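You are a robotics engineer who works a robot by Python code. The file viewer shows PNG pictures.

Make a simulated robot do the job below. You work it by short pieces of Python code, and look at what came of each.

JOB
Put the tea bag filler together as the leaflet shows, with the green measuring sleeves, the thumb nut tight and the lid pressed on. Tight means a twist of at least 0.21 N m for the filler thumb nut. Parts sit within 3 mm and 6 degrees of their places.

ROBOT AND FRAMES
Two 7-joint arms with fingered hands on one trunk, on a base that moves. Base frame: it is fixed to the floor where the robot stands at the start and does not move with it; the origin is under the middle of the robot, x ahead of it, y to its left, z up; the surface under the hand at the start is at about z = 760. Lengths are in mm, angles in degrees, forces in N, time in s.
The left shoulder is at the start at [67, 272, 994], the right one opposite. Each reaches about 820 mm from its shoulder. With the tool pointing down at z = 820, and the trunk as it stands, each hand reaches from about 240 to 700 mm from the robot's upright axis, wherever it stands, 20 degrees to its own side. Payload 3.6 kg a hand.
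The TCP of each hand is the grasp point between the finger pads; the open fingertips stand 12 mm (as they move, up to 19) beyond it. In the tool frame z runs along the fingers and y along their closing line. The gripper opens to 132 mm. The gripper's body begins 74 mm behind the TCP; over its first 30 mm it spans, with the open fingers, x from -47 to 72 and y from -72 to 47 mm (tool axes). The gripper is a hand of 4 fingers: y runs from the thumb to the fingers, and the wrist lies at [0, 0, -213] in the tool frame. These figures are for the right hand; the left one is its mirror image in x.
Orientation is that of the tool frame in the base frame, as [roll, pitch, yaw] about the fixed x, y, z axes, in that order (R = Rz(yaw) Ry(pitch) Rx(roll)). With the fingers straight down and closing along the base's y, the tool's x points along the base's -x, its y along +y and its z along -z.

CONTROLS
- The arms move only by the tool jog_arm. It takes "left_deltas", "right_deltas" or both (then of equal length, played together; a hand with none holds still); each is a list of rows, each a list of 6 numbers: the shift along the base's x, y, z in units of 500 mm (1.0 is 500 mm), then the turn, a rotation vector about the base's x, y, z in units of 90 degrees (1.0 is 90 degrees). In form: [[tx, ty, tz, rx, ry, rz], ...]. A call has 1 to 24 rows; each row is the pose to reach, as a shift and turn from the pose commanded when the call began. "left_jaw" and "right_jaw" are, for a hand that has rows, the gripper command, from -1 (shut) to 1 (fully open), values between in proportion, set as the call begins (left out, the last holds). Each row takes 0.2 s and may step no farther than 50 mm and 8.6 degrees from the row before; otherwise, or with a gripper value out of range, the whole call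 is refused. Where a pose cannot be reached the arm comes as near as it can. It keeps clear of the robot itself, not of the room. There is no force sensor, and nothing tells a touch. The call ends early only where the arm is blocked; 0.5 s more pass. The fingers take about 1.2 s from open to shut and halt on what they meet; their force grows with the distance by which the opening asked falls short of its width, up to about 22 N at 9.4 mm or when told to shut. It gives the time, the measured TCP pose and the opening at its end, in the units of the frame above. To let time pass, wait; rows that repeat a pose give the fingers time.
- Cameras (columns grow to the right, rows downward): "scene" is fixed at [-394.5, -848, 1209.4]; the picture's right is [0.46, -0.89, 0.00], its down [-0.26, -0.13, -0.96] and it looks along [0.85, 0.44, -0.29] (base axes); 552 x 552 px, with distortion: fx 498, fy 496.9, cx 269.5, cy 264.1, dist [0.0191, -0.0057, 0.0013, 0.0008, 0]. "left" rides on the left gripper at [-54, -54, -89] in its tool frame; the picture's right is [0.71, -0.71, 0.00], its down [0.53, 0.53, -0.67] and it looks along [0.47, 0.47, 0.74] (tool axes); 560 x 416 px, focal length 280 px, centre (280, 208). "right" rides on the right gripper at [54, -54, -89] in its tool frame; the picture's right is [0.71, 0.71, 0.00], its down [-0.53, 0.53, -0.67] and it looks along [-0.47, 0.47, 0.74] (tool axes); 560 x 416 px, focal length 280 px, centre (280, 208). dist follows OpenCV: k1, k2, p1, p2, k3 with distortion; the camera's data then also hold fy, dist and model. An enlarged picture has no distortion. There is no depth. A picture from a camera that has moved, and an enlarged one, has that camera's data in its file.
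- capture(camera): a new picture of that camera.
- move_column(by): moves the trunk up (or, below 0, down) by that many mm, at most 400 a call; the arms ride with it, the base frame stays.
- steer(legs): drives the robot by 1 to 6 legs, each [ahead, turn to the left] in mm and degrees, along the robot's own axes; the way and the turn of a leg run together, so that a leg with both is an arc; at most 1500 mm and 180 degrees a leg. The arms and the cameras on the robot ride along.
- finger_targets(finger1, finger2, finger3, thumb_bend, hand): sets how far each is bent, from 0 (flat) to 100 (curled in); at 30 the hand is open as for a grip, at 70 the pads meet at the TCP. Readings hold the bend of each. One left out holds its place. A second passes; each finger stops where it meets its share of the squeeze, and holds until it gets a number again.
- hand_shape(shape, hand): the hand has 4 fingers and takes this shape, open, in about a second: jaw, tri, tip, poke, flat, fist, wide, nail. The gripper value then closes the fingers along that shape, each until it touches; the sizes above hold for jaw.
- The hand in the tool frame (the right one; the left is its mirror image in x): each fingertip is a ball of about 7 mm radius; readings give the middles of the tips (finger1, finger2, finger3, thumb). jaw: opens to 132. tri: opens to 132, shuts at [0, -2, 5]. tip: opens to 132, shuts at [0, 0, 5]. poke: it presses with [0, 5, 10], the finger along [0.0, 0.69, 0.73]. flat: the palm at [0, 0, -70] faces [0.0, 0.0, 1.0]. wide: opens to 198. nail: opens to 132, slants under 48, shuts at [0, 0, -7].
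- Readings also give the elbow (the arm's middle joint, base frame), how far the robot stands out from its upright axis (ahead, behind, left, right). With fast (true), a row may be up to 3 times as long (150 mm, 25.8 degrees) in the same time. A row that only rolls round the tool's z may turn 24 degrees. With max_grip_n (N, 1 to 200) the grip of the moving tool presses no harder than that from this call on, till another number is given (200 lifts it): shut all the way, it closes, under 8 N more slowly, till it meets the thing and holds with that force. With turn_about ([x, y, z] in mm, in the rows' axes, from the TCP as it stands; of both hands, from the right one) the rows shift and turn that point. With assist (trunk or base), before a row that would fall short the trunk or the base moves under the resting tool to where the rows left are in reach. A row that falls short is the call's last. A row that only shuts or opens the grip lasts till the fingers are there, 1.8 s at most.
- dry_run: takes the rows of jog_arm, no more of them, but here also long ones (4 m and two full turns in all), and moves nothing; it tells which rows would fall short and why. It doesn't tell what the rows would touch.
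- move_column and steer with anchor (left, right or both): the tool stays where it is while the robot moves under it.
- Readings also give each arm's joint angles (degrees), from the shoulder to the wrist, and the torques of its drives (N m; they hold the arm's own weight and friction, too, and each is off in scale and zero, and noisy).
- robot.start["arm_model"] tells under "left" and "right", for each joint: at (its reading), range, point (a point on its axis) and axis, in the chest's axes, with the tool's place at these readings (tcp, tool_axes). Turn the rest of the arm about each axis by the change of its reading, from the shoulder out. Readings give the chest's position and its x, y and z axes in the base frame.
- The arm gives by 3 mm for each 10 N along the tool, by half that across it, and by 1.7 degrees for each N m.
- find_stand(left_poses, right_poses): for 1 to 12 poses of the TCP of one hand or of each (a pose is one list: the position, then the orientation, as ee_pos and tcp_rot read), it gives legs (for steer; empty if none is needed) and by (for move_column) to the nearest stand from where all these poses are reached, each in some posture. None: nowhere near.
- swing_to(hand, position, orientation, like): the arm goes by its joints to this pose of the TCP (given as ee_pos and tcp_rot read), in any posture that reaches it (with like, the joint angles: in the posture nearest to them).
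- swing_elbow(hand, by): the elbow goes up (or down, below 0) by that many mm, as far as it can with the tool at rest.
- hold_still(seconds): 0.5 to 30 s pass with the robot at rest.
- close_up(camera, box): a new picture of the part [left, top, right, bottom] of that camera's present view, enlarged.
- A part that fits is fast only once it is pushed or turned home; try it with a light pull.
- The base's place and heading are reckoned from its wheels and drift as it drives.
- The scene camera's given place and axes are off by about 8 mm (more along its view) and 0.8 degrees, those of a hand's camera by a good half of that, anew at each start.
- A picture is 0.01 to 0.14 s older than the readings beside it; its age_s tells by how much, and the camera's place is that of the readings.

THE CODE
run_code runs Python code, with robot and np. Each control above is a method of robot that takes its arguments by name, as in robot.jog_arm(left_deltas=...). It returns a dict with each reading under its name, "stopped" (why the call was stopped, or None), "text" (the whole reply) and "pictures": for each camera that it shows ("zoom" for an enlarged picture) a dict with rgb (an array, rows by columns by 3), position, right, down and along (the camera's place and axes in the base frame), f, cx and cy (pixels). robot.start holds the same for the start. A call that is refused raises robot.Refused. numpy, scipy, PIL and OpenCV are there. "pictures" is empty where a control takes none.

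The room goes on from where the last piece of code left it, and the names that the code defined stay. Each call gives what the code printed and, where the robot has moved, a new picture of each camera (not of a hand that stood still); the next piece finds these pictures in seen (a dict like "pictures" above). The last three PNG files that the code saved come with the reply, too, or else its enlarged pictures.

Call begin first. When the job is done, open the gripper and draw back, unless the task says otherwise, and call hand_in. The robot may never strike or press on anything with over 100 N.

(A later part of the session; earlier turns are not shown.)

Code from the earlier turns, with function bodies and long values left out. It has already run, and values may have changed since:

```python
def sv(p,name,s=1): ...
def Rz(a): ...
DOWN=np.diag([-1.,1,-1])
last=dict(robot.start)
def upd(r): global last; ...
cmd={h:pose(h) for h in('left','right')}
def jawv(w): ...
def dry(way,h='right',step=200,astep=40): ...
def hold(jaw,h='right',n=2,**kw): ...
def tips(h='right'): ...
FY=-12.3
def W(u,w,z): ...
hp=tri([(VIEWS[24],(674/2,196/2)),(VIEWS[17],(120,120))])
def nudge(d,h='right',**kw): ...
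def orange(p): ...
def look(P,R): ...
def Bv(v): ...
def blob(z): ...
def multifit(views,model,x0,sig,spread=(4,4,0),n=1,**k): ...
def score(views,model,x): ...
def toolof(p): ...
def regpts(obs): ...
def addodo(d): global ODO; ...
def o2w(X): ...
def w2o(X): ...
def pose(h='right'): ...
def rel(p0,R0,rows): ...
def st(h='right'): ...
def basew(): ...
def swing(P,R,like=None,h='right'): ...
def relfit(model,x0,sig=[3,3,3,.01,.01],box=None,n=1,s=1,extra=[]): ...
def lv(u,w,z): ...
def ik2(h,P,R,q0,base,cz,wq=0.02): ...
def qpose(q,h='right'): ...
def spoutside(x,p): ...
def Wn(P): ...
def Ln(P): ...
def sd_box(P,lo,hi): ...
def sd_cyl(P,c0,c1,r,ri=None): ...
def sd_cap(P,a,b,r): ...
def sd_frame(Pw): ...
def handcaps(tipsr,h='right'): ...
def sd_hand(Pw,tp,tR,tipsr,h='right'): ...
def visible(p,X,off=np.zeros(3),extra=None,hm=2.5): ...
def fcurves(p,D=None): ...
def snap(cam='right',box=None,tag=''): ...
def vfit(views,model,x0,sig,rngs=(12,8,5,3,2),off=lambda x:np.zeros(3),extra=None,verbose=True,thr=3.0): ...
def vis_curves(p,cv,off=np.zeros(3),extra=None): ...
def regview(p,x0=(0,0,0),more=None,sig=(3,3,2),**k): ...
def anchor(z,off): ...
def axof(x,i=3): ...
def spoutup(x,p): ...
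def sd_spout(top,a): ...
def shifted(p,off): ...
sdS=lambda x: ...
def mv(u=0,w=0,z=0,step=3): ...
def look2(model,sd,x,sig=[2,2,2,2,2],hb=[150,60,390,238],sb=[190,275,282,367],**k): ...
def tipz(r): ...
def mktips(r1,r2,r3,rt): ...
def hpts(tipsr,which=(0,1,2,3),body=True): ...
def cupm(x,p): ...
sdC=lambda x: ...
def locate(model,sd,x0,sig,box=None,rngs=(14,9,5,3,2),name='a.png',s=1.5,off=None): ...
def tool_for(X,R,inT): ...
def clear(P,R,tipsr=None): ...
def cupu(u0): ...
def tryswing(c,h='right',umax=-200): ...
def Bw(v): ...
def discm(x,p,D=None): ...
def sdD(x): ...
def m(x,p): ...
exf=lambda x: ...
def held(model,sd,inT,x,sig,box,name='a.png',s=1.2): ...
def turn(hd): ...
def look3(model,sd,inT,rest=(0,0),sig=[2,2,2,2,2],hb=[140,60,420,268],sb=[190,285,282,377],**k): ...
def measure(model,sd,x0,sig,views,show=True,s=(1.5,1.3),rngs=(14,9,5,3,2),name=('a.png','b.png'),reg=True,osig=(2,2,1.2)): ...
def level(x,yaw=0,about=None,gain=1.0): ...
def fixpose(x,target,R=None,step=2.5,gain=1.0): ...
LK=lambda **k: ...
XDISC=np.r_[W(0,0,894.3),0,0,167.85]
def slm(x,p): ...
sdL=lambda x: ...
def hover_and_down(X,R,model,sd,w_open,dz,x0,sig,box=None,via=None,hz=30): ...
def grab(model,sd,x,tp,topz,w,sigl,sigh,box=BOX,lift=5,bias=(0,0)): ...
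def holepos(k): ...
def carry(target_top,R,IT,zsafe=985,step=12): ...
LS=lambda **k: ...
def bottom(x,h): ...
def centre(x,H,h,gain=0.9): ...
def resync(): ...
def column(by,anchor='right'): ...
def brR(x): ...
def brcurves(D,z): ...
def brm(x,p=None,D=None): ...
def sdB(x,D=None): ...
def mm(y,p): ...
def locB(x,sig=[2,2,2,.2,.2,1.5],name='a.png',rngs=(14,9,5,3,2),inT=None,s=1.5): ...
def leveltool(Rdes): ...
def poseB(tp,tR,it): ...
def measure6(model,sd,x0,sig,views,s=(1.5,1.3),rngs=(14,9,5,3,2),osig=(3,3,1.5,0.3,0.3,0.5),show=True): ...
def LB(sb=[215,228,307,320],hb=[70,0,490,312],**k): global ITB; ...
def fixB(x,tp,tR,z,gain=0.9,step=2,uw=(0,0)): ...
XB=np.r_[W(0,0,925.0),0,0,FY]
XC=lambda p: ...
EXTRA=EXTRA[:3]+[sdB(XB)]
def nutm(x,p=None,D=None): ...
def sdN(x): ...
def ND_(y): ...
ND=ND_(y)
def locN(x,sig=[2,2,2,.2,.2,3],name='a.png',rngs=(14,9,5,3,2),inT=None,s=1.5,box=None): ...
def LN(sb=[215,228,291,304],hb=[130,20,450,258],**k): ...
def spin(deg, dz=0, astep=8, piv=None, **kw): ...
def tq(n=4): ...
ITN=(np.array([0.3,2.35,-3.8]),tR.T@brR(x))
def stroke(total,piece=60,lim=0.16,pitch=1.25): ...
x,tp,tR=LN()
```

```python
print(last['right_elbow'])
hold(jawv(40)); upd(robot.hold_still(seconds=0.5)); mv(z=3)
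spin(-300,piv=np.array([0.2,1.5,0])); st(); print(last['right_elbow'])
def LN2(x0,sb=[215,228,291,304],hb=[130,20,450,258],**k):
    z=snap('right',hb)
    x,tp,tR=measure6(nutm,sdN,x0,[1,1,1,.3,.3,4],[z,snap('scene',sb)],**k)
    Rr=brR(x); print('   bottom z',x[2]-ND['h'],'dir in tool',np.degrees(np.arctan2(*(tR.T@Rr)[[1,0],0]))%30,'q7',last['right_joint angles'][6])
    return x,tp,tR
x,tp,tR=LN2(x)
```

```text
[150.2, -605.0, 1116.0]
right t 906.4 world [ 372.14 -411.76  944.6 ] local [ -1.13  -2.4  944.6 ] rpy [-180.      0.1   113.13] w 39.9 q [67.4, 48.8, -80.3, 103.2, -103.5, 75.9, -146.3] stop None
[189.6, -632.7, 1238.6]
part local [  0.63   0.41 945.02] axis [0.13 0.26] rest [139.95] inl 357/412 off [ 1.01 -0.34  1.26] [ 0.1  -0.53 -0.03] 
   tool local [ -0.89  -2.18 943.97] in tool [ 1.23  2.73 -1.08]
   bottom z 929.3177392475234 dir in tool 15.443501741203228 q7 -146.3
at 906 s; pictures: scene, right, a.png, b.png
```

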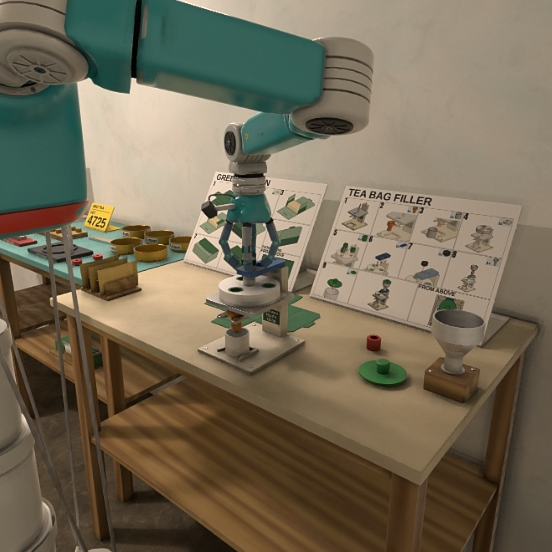

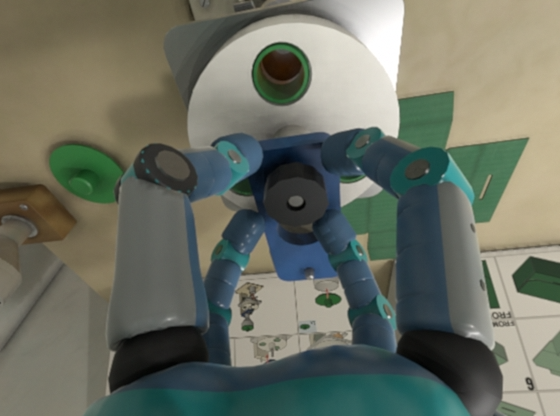

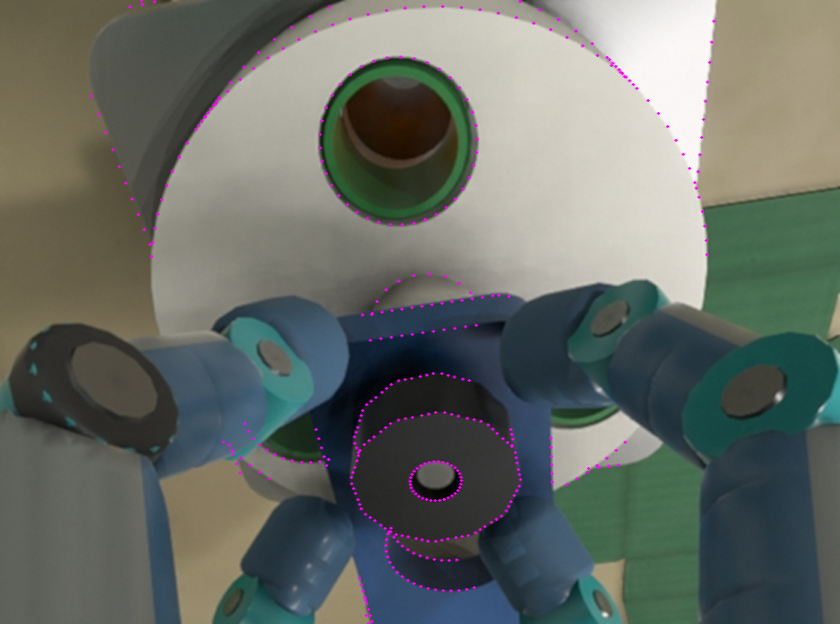

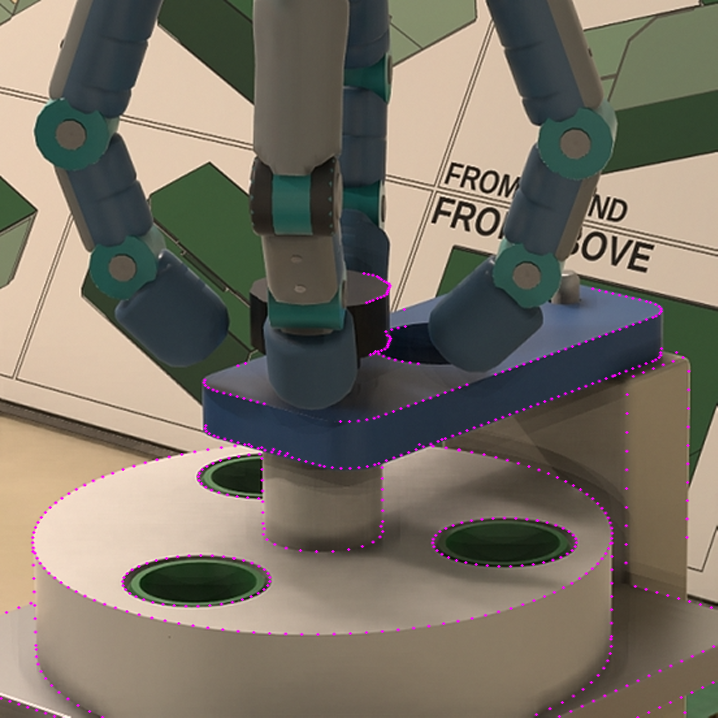

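```python
PV=np.array([0.1,1.6,-1.8]); ITN=(PV.copy(),ITN[1])
def regrip(x,tp,tR,w=22.5):
    d=x[:3]-tR@PV-tp; nudge(d,step=2)
    a=np.degrees(np.arctan2(*(tR.T@brR(x))[[1,0],0]))%30
    if abs(a-15)>2.5: spin(a-15)
    hold(jawv(w)); upd(robot.hold_still(seconds=0.5))
def unwind(x,deg=300):
    hold(jawv(40)); upd(robot.hold_still(seconds=0.5)); spin(-deg); return LN2(x,show=False)
for k in range(2):
    regrip(x,tp,tR); tips()
    done,ok=stroke(300,piece=75); x[2]-=1.25*done/360; x[5]-=done
    if not ok: break
    x,tp,tR=unwind(x)
x,tp,tR=LN2(x)
```

```text
jaw w 26.8 bend [63.0, 63.0, 64.0, 62.0] tips [[18.9, -0.4, 4.6], [0.3, 19.7, 4.8], [-17.0, 0.3, 4.3], [0.4, -16.9, 4.2]]
  turned 75 q7 -72.4 T 0.11 w 27.6
  turned 150 q7 1.0 T 0.16 w 27.5
  turned 225 q7 72.5 T 0.12 w 26.8
  turned 300 q7 143.0 T 0.09 w 26.8
part local [  0.36   0.35 944.01] axis [-0.27  0.35] rest [-153.95] inl 378/434 off [0.66 0.82 1.7 ] [ 0.03 -0.26  0.01] 
   tool local [ -1.13  -0.66 941.69] in tool [-0.05  1.77 -2.33]
   bottom z 928.305682125159 dir in tool 9.320823404967626 q7 -146.2
jaw w 27.3 bend [63.0, 63.0, 64.0, 62.0] tips [[18.8, -0.1, 5.0], [0.2, 19.2, 3.6], [-16.9, -0.3, 3.6], [-0.2, -17.7, 3.8]]
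  turned 75 q7 -78.0 T 0.13 w 27.6
  turned 150 q7 -4.7 T 0.12 w 27.7
  turned 225 q7 67.1 T 0.12 w 27.8
  turned 300 q7 138.1 T 0.08 w 27.8
part local [  0.23   0.33 943.13] axis [0.04 0.38] rest [-448.15] inl 390/436 off [ 0.86 -0.67  0.9 ] [ 0.1  -0.2  -0.17] 
   tool local [ -0.91  -0.86 940.18] in tool [ 0.14  1.62 -2.96]
   bottom z 927.4310438360958 dir in tool 9.01478331156585 q7 -151.5
part local [  0.28   0.33 943.06] axis [0.05 0.3 ] rest [-448.09] inl 389/438 off [ 0.86 -0.67  0.9 ] [ 0.1  -0.2  -0.18] 
   tool local [ -0.91  -0.86 940.17] in tool [ 0.11  1.66 -2.9 ]
   bottom z 927.3634439067788 dir in tool 8.96104451229084 q7 -151.5
at 954 s; pictures: scene, right, a.png, b.png
```

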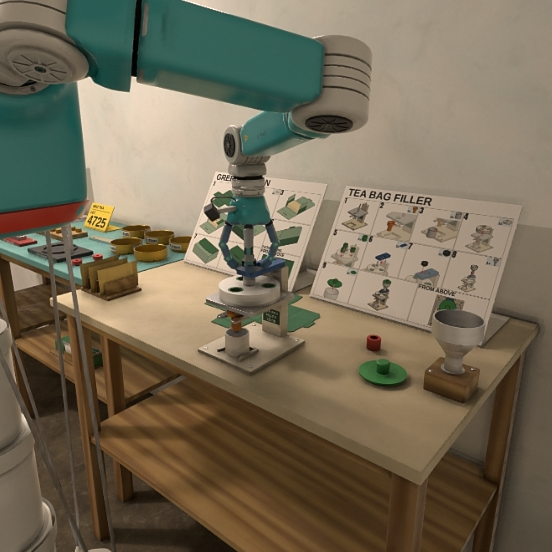

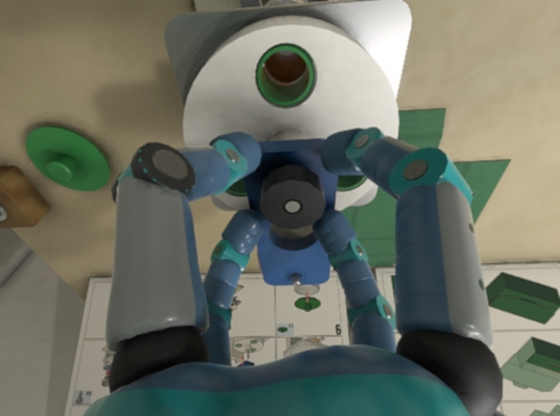

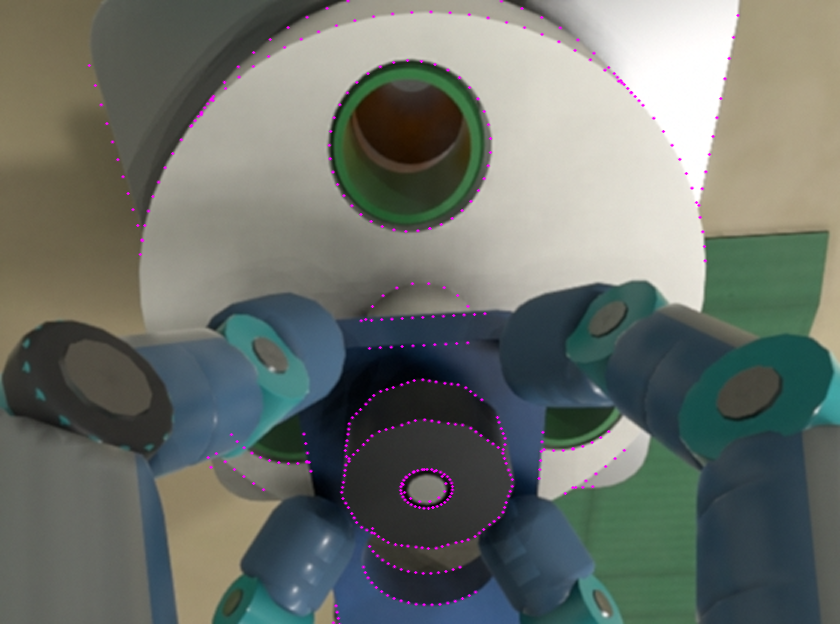

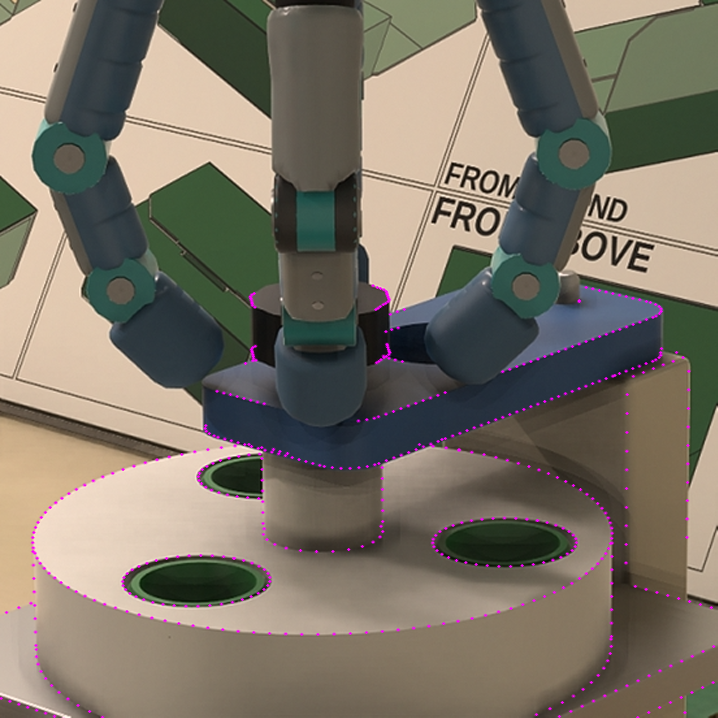

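```python
regrip(x,tp,tR)
done,ok=stroke(300,piece=50); x[2]-=1.25*done/360; x[5]-=done-6
if ok:
    x,tp,tR=unwind(x,294)
    regrip(x,tp,tR)
    done,ok=stroke(300,piece=16); x[2]-=1.25*done/360; x[5]-=done-6
print(done,ok,tq())
x,tp,tR=LN2(x)
```

```text
turned 50 q7 -108.0 T 0.06 w 28.5
  turned 100 q7 -59.0 T 0.06 w 27.7
  turned 150 q7 -10.8 T 0.14 w 28.3
  turned 200 q7 37.2 T 0.15 w 27.8
  turned 250 q7 85.8 T 0.16 w 27.7
  turned 300 q7 132.8 T 0.14 w 27.9
part local [  0.41   0.45 942.1 ] axis [0.15 0.22] rest [-741.03] inl 370/426 off [ 1.26 -0.2   0.92] [ 0.09 -0.31 -0.11] 
   tool local [ -0.17  -1.9  941.15] in tool [ 1.39  1.96 -0.97]
   bottom z 926.3977444873487 dir in tool 2.140279448541463 q7 -151.8
  turned 16 q7 -148.4 T 0.15 w 27.8
  turned 32 q7 -132.8 T 0.12 w 28.2
  turned 48 q7 -116.9 T 0.11 w 28.2
  turned 64 q7 -101.0 T 0.12 w 27.9
  turned 80 q7 -85.2 T 0.14 w 28.0
  turned 96 q7 -69.8 T 0.13 w 28.0
  turned 112 q7 -54.3 T 0.09 w 28.0
  turned 128 q7 -38.8 T 0.15 w 28.1
  turned 144 q7 -22.9 T 0.12 w 27.9
  turned 160 q7 -7.3 T 0.15 w 27.8
  turned 176 q7 8.0 T 0.16 w 27.8
  turned 192 q7 23.7 T 0.19 w 27.9
  turned 208 q7 39.0 T 0.17 w 27.9
  turned 224 q7 54.5 T 0.14 w 27.9
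  turned 240 q7 69.8 T 0.13 w 28.0
  turned 256 q7 85.0 T 0.16 w 28.0
  turned 272 q7 100.2 T 0.12 w 27.9
  turned 288 q7 115.3 T 0.17 w 28.0
  turned 300 q7 126.5 T 0.08 w 28.0
300 True (array([0.09, 0.11, 0.14, 0.06]), 0.1)
part local [  0.63   0.47 940.99] axis [ 0.2  -0.27] rest [-1033.14] inl 252/314 off [1.13 0.92 0.8 ] [ 0.11 -0.64  0.17] 
   tool local [  1.16  -0.64 937.98] in tool [ 0.07  1.23 -3.  ]
   bottom z 925.28514581223 dir in tool 6.9654278204790785 q7 126.4
at 1001 s; pictures: scene, right, a.png, b.png
```

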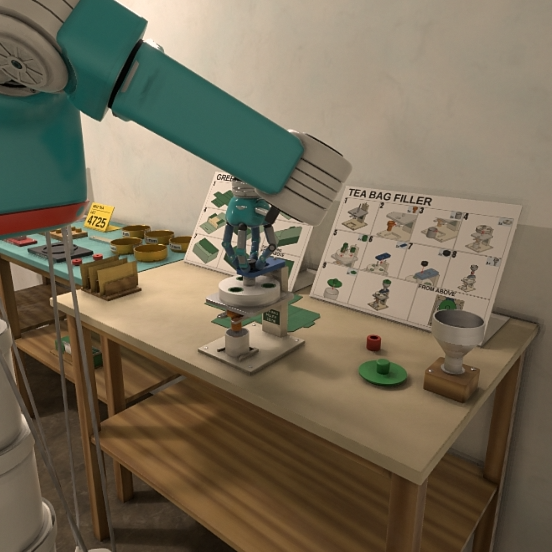

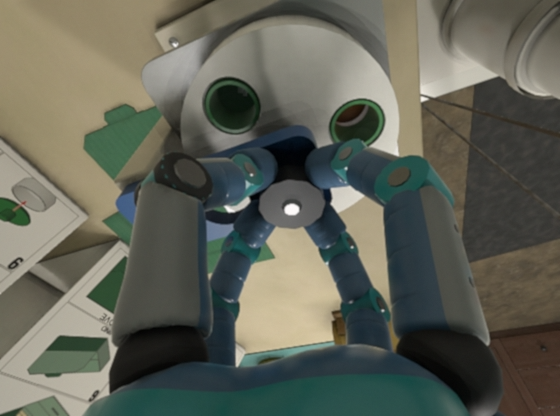

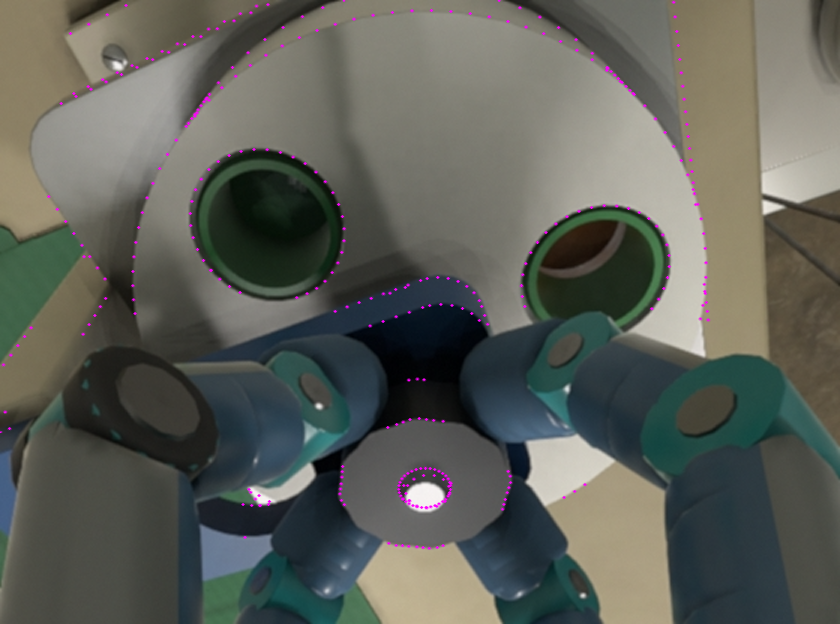

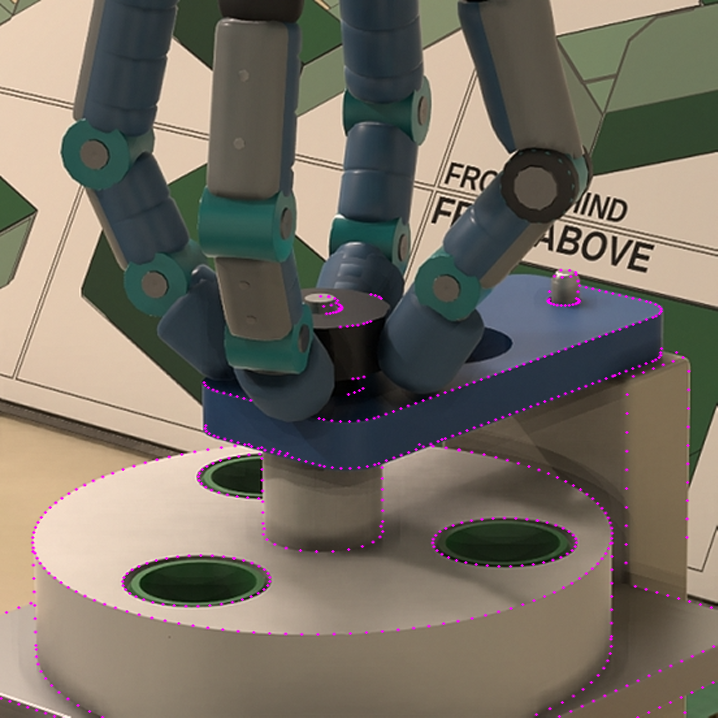

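```python
hold(jawv(40)); upd(robot.hold_still(seconds=0.5)); mv(z=1.5); spin(-200)
B=[]
for k in range(4):
    spin(5); B.append(tq(6)[1])
print('baseline',B,np.mean(B)); T0=np.mean(B)
x,tp,tR=LN2(x,show=False)
PV=np.array([0.1,1.6,-1.3]); regrip(x,tp,tR,w=18); tips(); print(tq(6))
x,tp,tR=LN2(x)
```

```text
baseline [0.083, 0.077, 0.073, 0.077] 0.0775
part local [  1.92   5.32 941.37] axis [ 6.43 21.99] rest [-1032.51] inl 278/352 off [-0.91 -1.27  2.13] [-0.14 -0.46  0.23] 
   tool local [  0.04   3.65 939.52] in tool [ 2.36 -0.78 -1.88]
   bottom z 925.6693085434883 dir in tool 10.492228066608465 q7 -46.3
jaw w 30.2 bend [67.0, 62.0, 63.0, 62.0] tips [[14.2, 0.5, 2.3], [0.0, 19.5, 4.0], [-18.7, -0.7, 3.9], [-0.3, -13.7, 1.0]]
(array([0.1 , 0.11, 0.14, 0.15, 0.12, 0.1 ]), 0.12)
part local [  2.26   4.72 940.67] axis [10.37 22.5 ] rest [-1034.27] inl 226/295 off [-0.05 -0.93  1.55] [-0.11 -0.4   0.36] 
   tool local [  1.37   5.47 938.67] in tool [ 0.41  1.07 -2.01]
   bottom z 924.9708035283841 dir in tool 16.44264134225767 q7 -50.5
at 1030 s; pictures: scene, right, a.png, b.png
```

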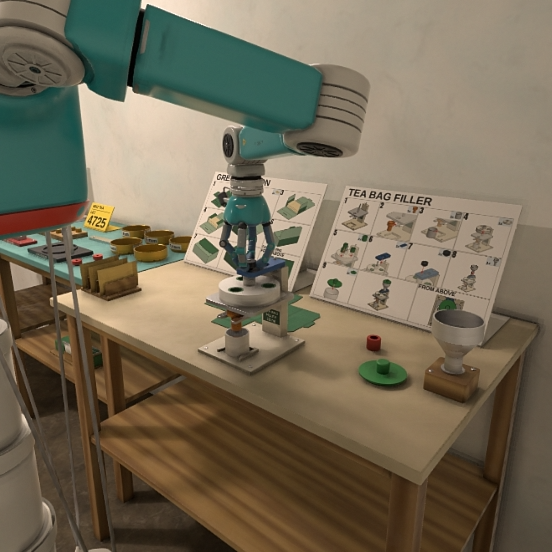

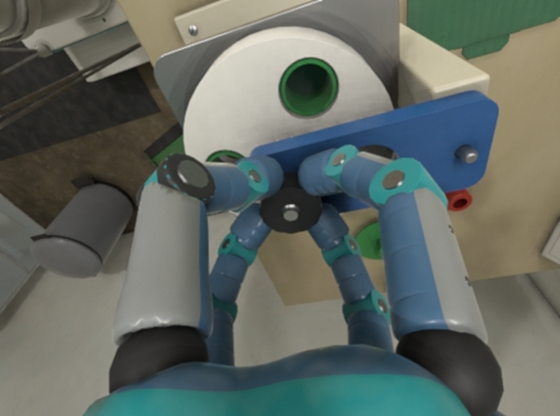

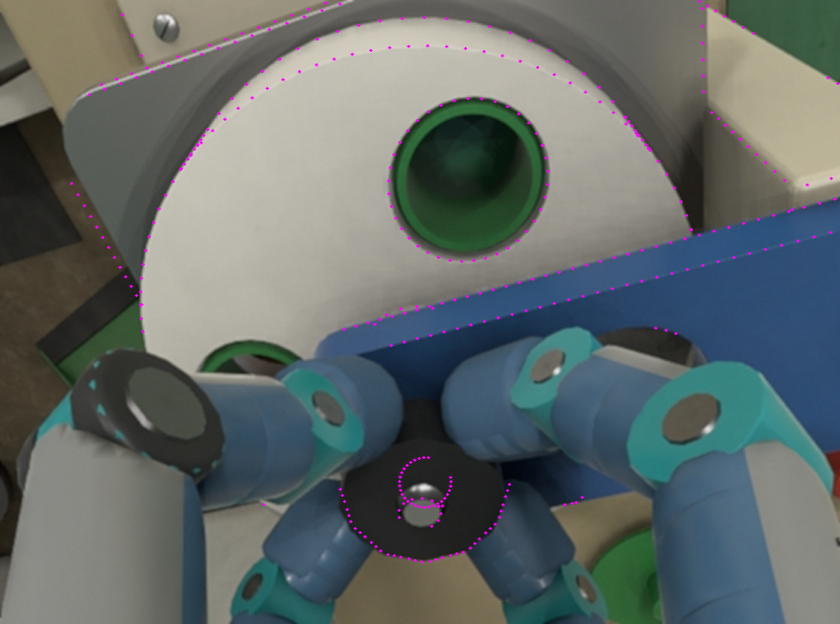

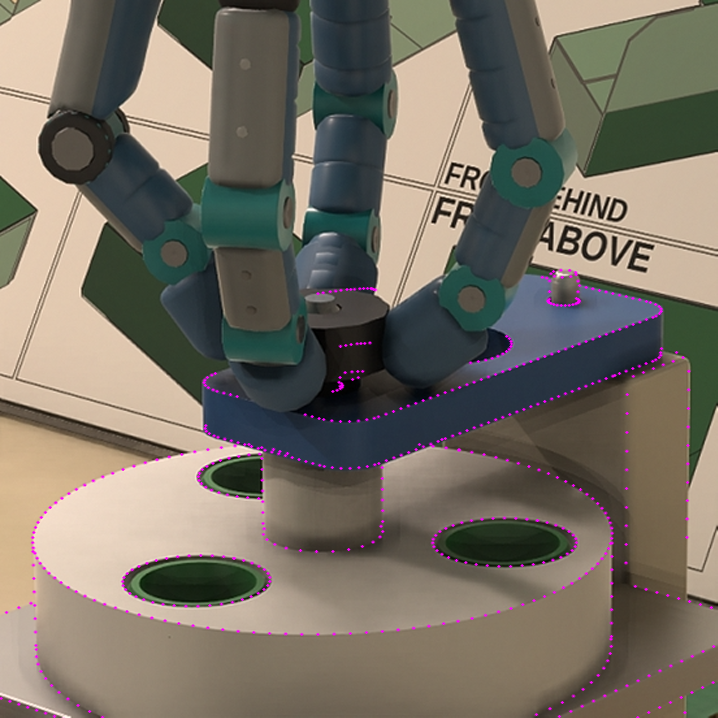

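```python
hold(jawv(40)); upd(robot.hold_still(seconds=0.5))
NP=W(0.4,0.35,940.9)
def nutm2(x,p=None): return nutm(x,p)[:-2]
def LN3(ph,sb=[215,228,291,304],hb=[130,20,450,258],**k):
    z=snap('right',hb); best=None
    x,tp,tR=measure6(nutm2,sdN,np.r_[NP,0,0,ph],[.1,.1,.15,.02,.02,5],[z,snap('scene',sb)],rngs=(9,5,3,2),**k)
    print('   dir in tool',np.degrees(np.arctan2(*(tR.T@brR(x))[[1,0],0]))%30,'q7',last['right_joint angles'][6])
    return x,tp,tR
x,tp,tR=LN3(-1033.1+FY,show=False); nudge(NP-tR@PV-tp,step=2); x,tp,tR=LN3(x[5])
```

```text
part local [  0.6    0.4  940.97] axis [-0. -0.] rest [-1034.12] inl 347/413 off [ 0.13 -0.35  1.6 ] [-0.12 -0.51  0.39] 
   tool local [  1.14   6.34 940.23] in tool [-3.26  4.99 -0.72]
   dir in tool 12.020045370665574 q7 -50.4
part local [  0.57   0.48 940.97] axis [-0. -0.] rest [-1033.91] inl 337/393 off [-0.06 -1.38  2.9 ] [-0.04 -0.52  0.42] 
   tool local [  0.03   2.17 939.41] in tool [-0.34  1.74 -1.56]
   dir in tool 11.841769067129874 q7 -50.7
at 1033 s; pictures: scene, right, a.png, b.png
```

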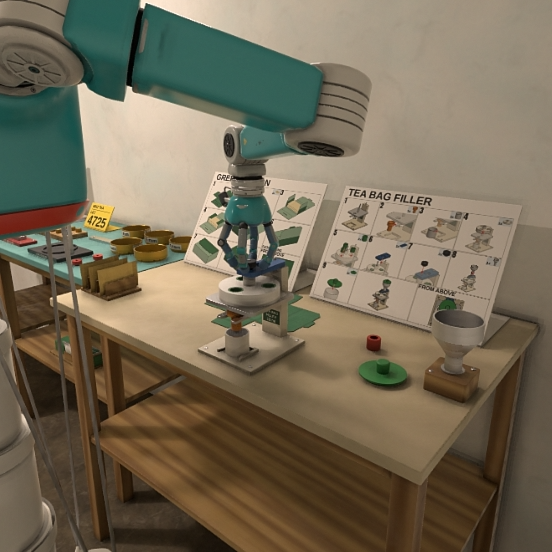

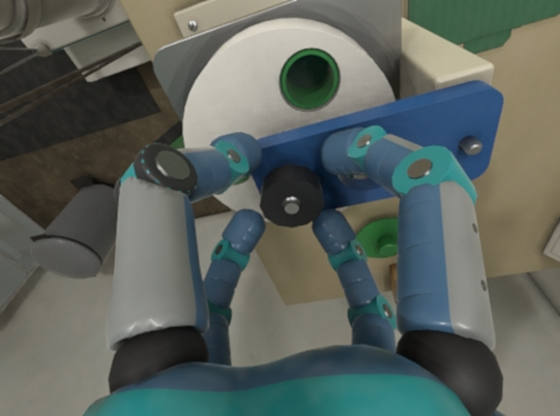

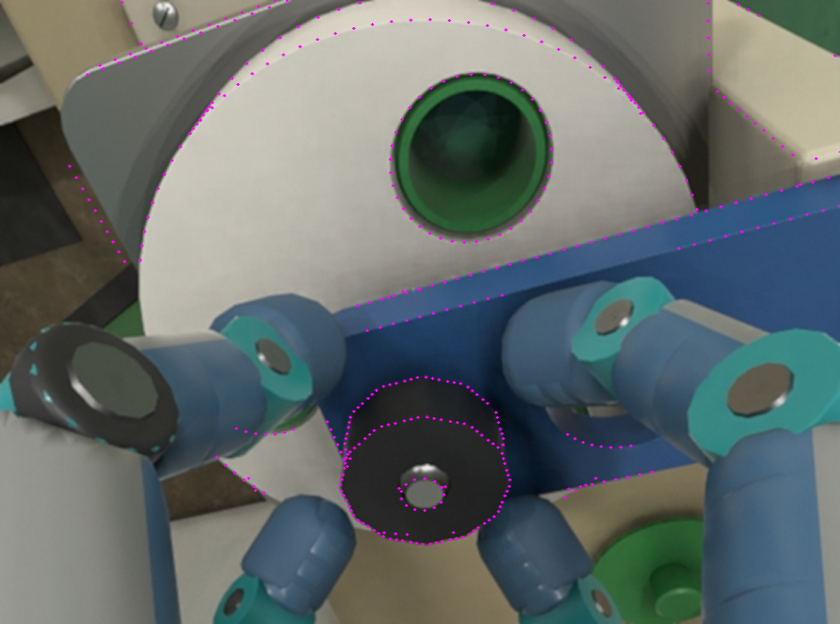

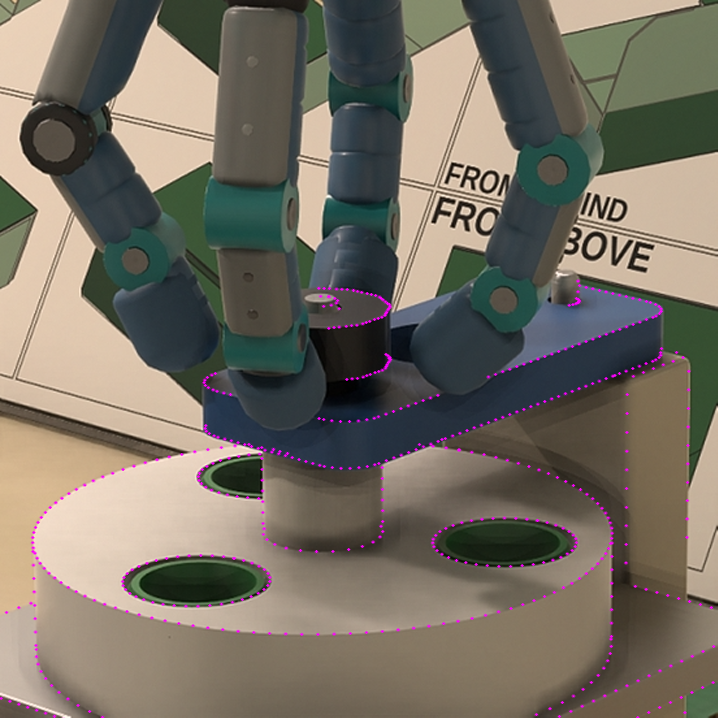

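```python
spin(-3); hold(jawv(18)); upd(robot.hold_still(seconds=0.5)); tips(); print(tq(5))
ITN=(PV.copy(),ITN[1]); tot=0
for k in range(14):
    spin(5,dz=-0.01); tot+=5; T=tq(5)[1]-T0; print(tot,'q7',last['right_joint angles'][6],'net torque %.3f'%T,'w',last['right_width'])
    if T>0.2: break
x,tp,tR=LN3(x[5]-tot+8); tips()
```

```text
jaw w 29.7 bend [64.0, 64.0, 66.0, 62.0] tips [[19.1, -0.3, 2.9], [-0.1, 18.8, 2.9], [-16.1, 0.0, 3.4], [0.8, -16.0, 2.7]]
(array([0.08, 0.06, 0.06, 0.1 , 0.06]), 0.072)
5 q7 -49.2 net torque 0.051 w 29.8
10 q7 -43.6 net torque 0.042 w 29.7
15 q7 -38.9 net torque 0.057 w 29.7
20 q7 -34.3 net torque 0.059 w 29.6
25 q7 -29.5 net torque 0.066 w 30.6
30 q7 -24.2 net torque 0.059 w 30.2
35 q7 -19.5 net torque 0.076 w 30.2
40 q7 -14.9 net torque 0.091 w 30.2
45 q7 -9.9 net torque 0.102 w 30.2
50 q7 -5.0 net torque 0.125 w 30.2
55 q7 -0.1 net torque 0.141 w 30.2
60 q7 4.6 net torque 0.166 w 30.3
65 q7 9.3 net torque 0.170 w 30.2
70 q7 13.9 net torque 0.195 w 30.1
part local [  0.49   0.37 940.84] axis [-0. -0.] rest [-1092.99] inl 228/271 off [-0.13 -1.36  2.21] [-0.1  -0.08 -0.25] 
   tool local [  0.96   1.42 938.44] in tool [ 0.25  1.13 -2.4 ]
   dir in tool 4.960703226749022 q7 13.9
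jaw w 30.1 bend [64.0, 65.0, 65.0, 62.0] tips [[17.8, 0.6, 3.5], [-0.4, 17.4, 2.6], [-16.0, 0.8, 3.4], [-0.1, -16.8, 3.2]]
at 1084 s; pictures: scene, right, a.png, b.png
```

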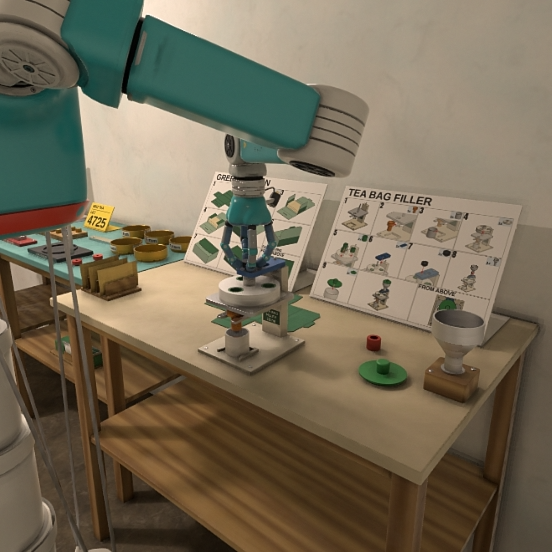

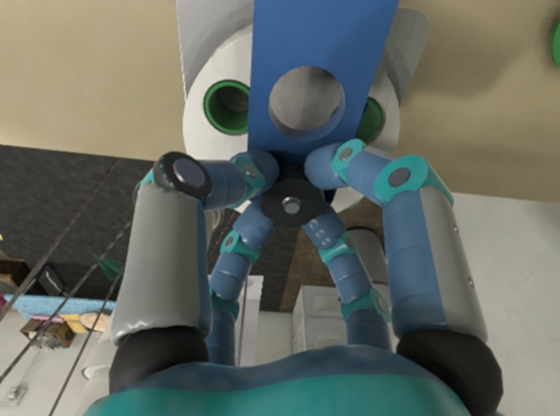

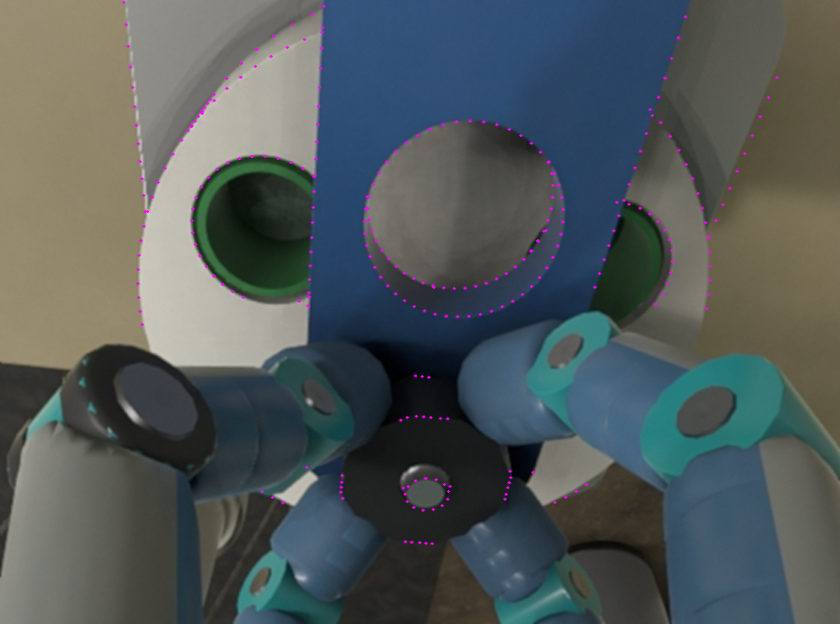

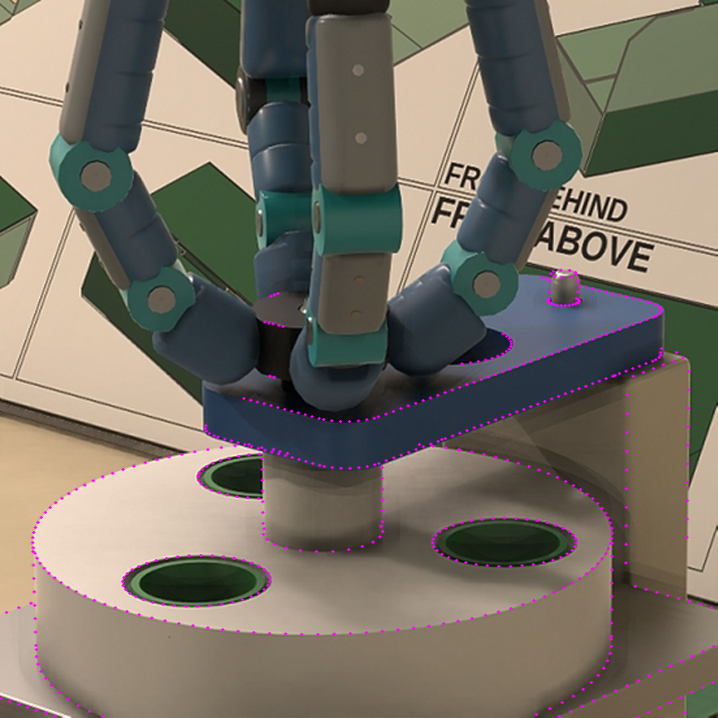

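```python
for k in range(12):
    spin(5,dz=-0.01); tot+=5; T=tq(6)[1]-T0; print(tot,'q7',last['right_joint angles'][6],'net torque %.3f'%T,'w',last['right_width'])
    x[5]-=4.5
    if k%3==2: x,tp,tR=LN3(x[5],show=False)
    if T>0.325: break
x,tp,tR=LN3(x[5]); tips()
```

```text
75 q7 18.7 net torque 0.185 w 29.9
80 q7 23.5 net torque 0.222 w 29.9
85 q7 28.8 net torque 0.240 w 29.9
part local [  0.44   0.54 940.77] axis [ 0. -0.] rest [-1107.37] inl 219/283 off [ 0.16 -1.05  2.73] [ 0.08 -0.17 -0.24] 
   tool local [  1.32   1.45 938.53] in tool [ 0.2   1.26 -2.24]
   dir in tool 4.169693451426578 q7 28.8
90 q7 33.5 net torque 0.255 w 29.9
95 q7 38.2 net torque 0.270 w 29.9
100 q7 42.9 net torque 0.287 w 29.9
part local [  0.44   0.89 940.66] axis [-0. -0.] rest [-1121.2] inl 229/287 off [-0.27 -0.1   2.85] [ 0.68 -0.39 -0.15] 
   tool local [  1.47   1.46 938.43] in tool [ 0.16  1.18 -2.22]
   dir in tool 3.0805402475641124 q7 42.9
105 q7 47.9 net torque 0.328 w 29.8
part local [  0.36   0.89 940.67] axis [-0. -0.] rest [-1124.55] inl 238/284 off [-0.51 -0.17  2.88] [ 0.64 -0.31 -0.19] 
   tool local [  1.33   1.3  938.5 ] in tool [ 0.12  1.06 -2.16]
   dir in tool 1.3629047928179077 q7 47.9
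jaw w 29.8 bend [64.0, 65.0, 65.0, 62.0] tips [[17.8, 1.0, 2.5], [-0.6, 16.6, 3.0], [-16.0, 0.8, 3.4], [-0.1, -16.8, 3.2]]
at 1110 s; pictures: scene, right, a.png, b.png
```

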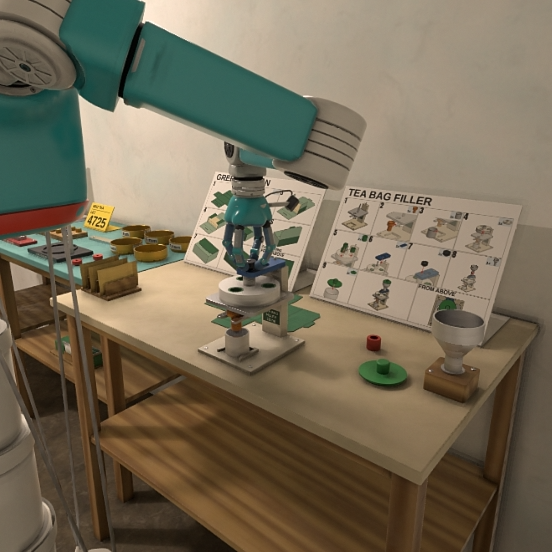

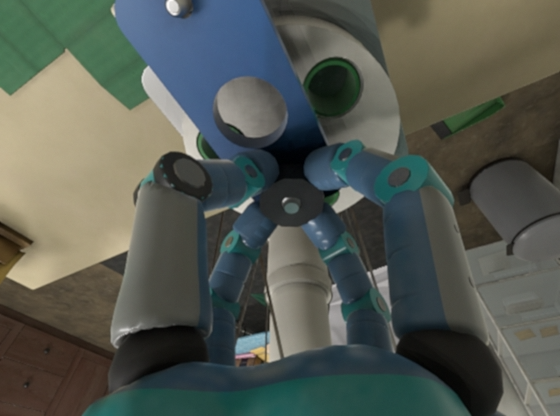

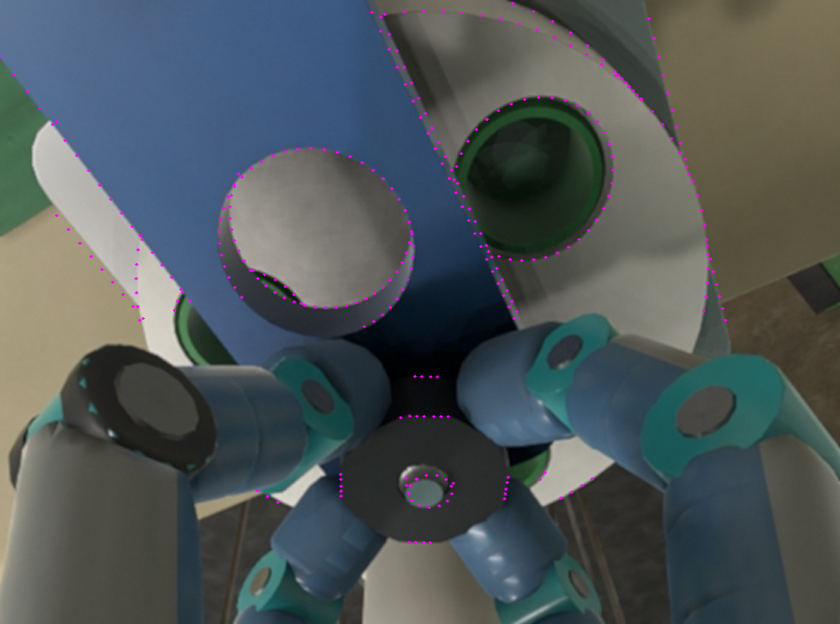

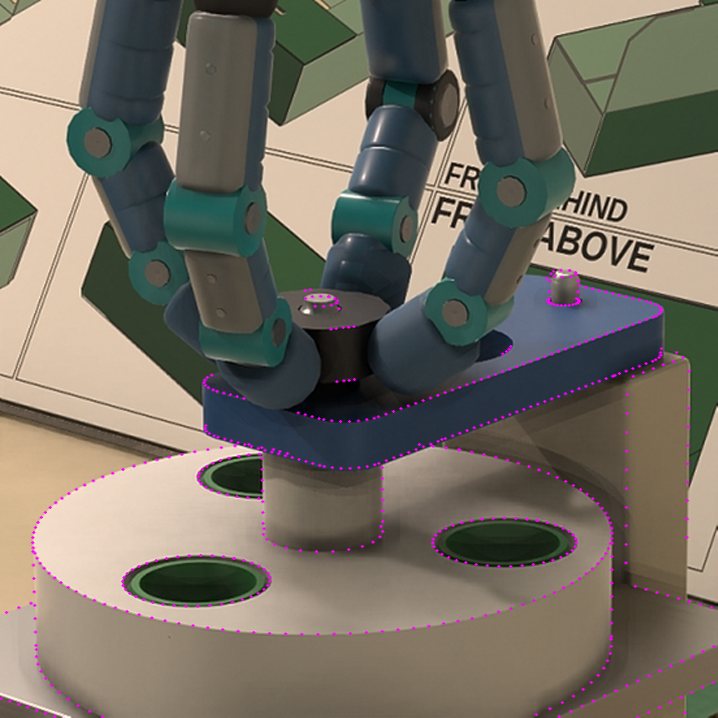

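```python
print(tq(8)[1]-T0)
hold(jawv(42)); upd(robot.hold_still(seconds=1)); print('free',tq(8)); x,tp,tR=LN3(x[5],show=False); XN=x.copy()
mv(z=50,step=6)
x,tp,tR=LN3(x[5],hb=[130,0,450,238])
vs=[snap('right',[70,0,490,312]),snap('scene',[205,240,297,332])]
XCs=XC; XC=lambda p:brm(XB); EX0=EXTRA; EXTRA=[EX0[0],EX0[1],EX0[3],sdN(XN)]
xd,_,_=measure6(discm,sdD,XDISC,[1,1,1,.3,.3,3],vs,show=False); XC=XCs; EXTRA=EX0[:4]+[sdN(XN)]
```

```text
0.3165
free (array([0.11, 0.08, 0.11, 0.09, 0.07, 0.07, 0.1 , 0.11]), 0.092)
part local [  0.45   0.56 940.82] axis [-0.01 -0.  ] rest [-1124.7] inl 342/396 off [-0.97 -0.51  1.66] [ 0.3  -0.36 -0.21] 
   tool local [  2.04   0.45 939.58] in tool [-0.56  1.51 -1.23]
   dir in tool 1.0437944314519 q7 48.3
part local [  0.47   0.55 940.83] axis [-0.   -0.01] rest [-1124.69] inl 463/540 off [-0.98  0.47  2.66] [ 0.31 -0.42 -0.17] 
   tool local [  2.64   0.82 990.03] in tool [-0.32  1.84 49.22]
   dir in tool 0.916718499336195 q7 50.3
part local [ -0.22  -0.31 894.2 ] axis [ 0.03 -0.12] rest [180.57] inl 535/615 off [-0.74  0.67  2.81] [ 0.42 -0.66 -0.57] 
   tool local [  2.77   0.84 989.87] in tool [ 0.13  2.15 95.7 ]
at 1123 s; pictures: scene, right, a.png, b.png
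```

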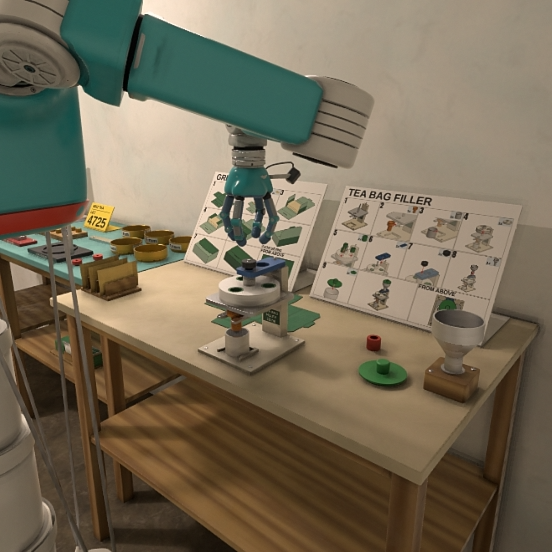

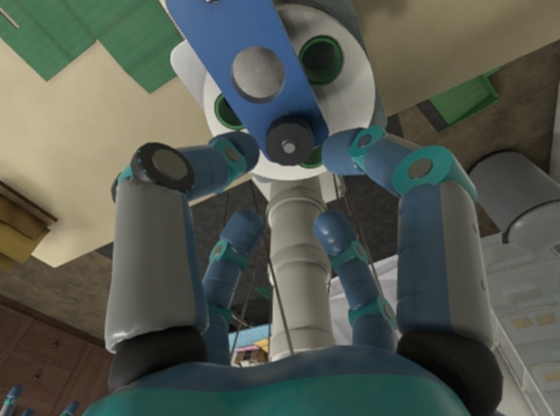

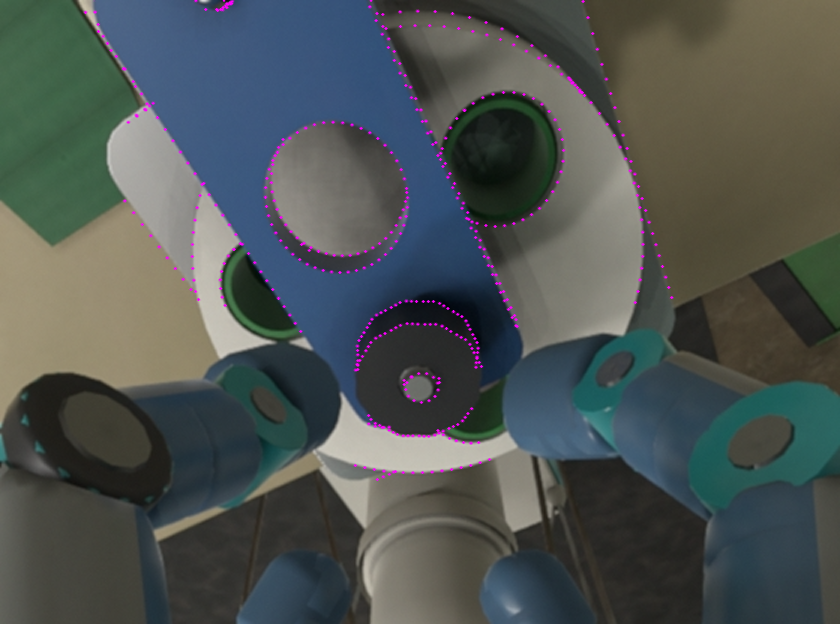

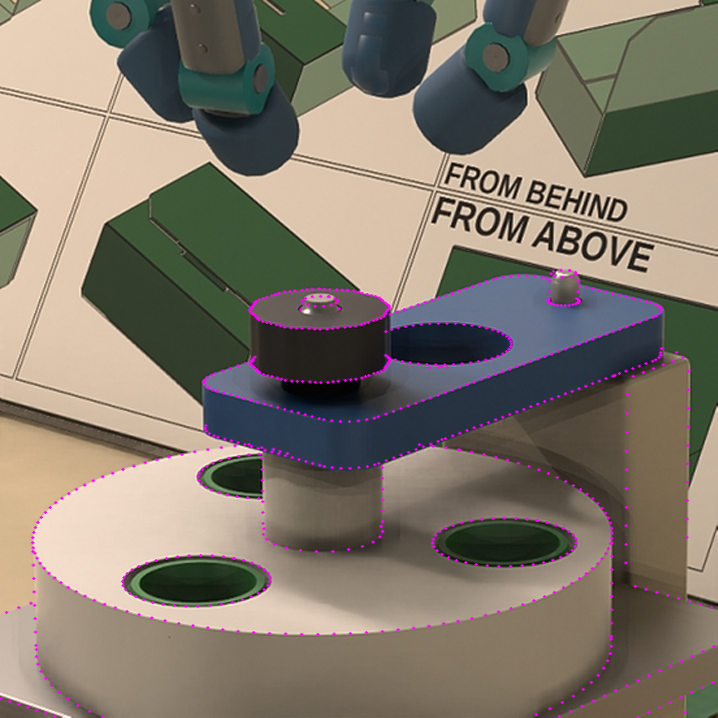

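```python
print(hp, basew(), last['chest position'])
HT=np.array([400.8,-779.3,886.])
Rh=Rz(122.7)@DOWN
dry([(np.r_[HT[:2],1000],Rh),(HT+[0,0,-10],Rh)])
dry([(W(37,0,1075),Rh),(W(37,0,1005),Rh)])
sh=snap('scene',[408,300,508,400]); sv(sh,'a.png',1.8)
```

```text
[ 400.84 -779.31  886.32] (np.float64(-5.028329196281911), np.float64(-127.67741155961714), np.float64(-12.46635332093151)) [-4.9, -136.4, 1282.1]
every row is in reach
right fingertips at the last pose, as now bent (base frame): [[409.0, -808.0, 871.0], [372.0, -800.0, 871.0], [380.0, -762.0, 871.0], [417.0, -771.0, 871.0]]
every row is in reach
right fingertips at the last pose, as now bent (base frame): [[418.0, -446.0, 1000.0], [381.0, -438.0, 1000.0], [389.0, -401.0, 1000.0], [427.0, -409.0, 1000.0]]
at 1123 s; pictures: scene, a.png
```

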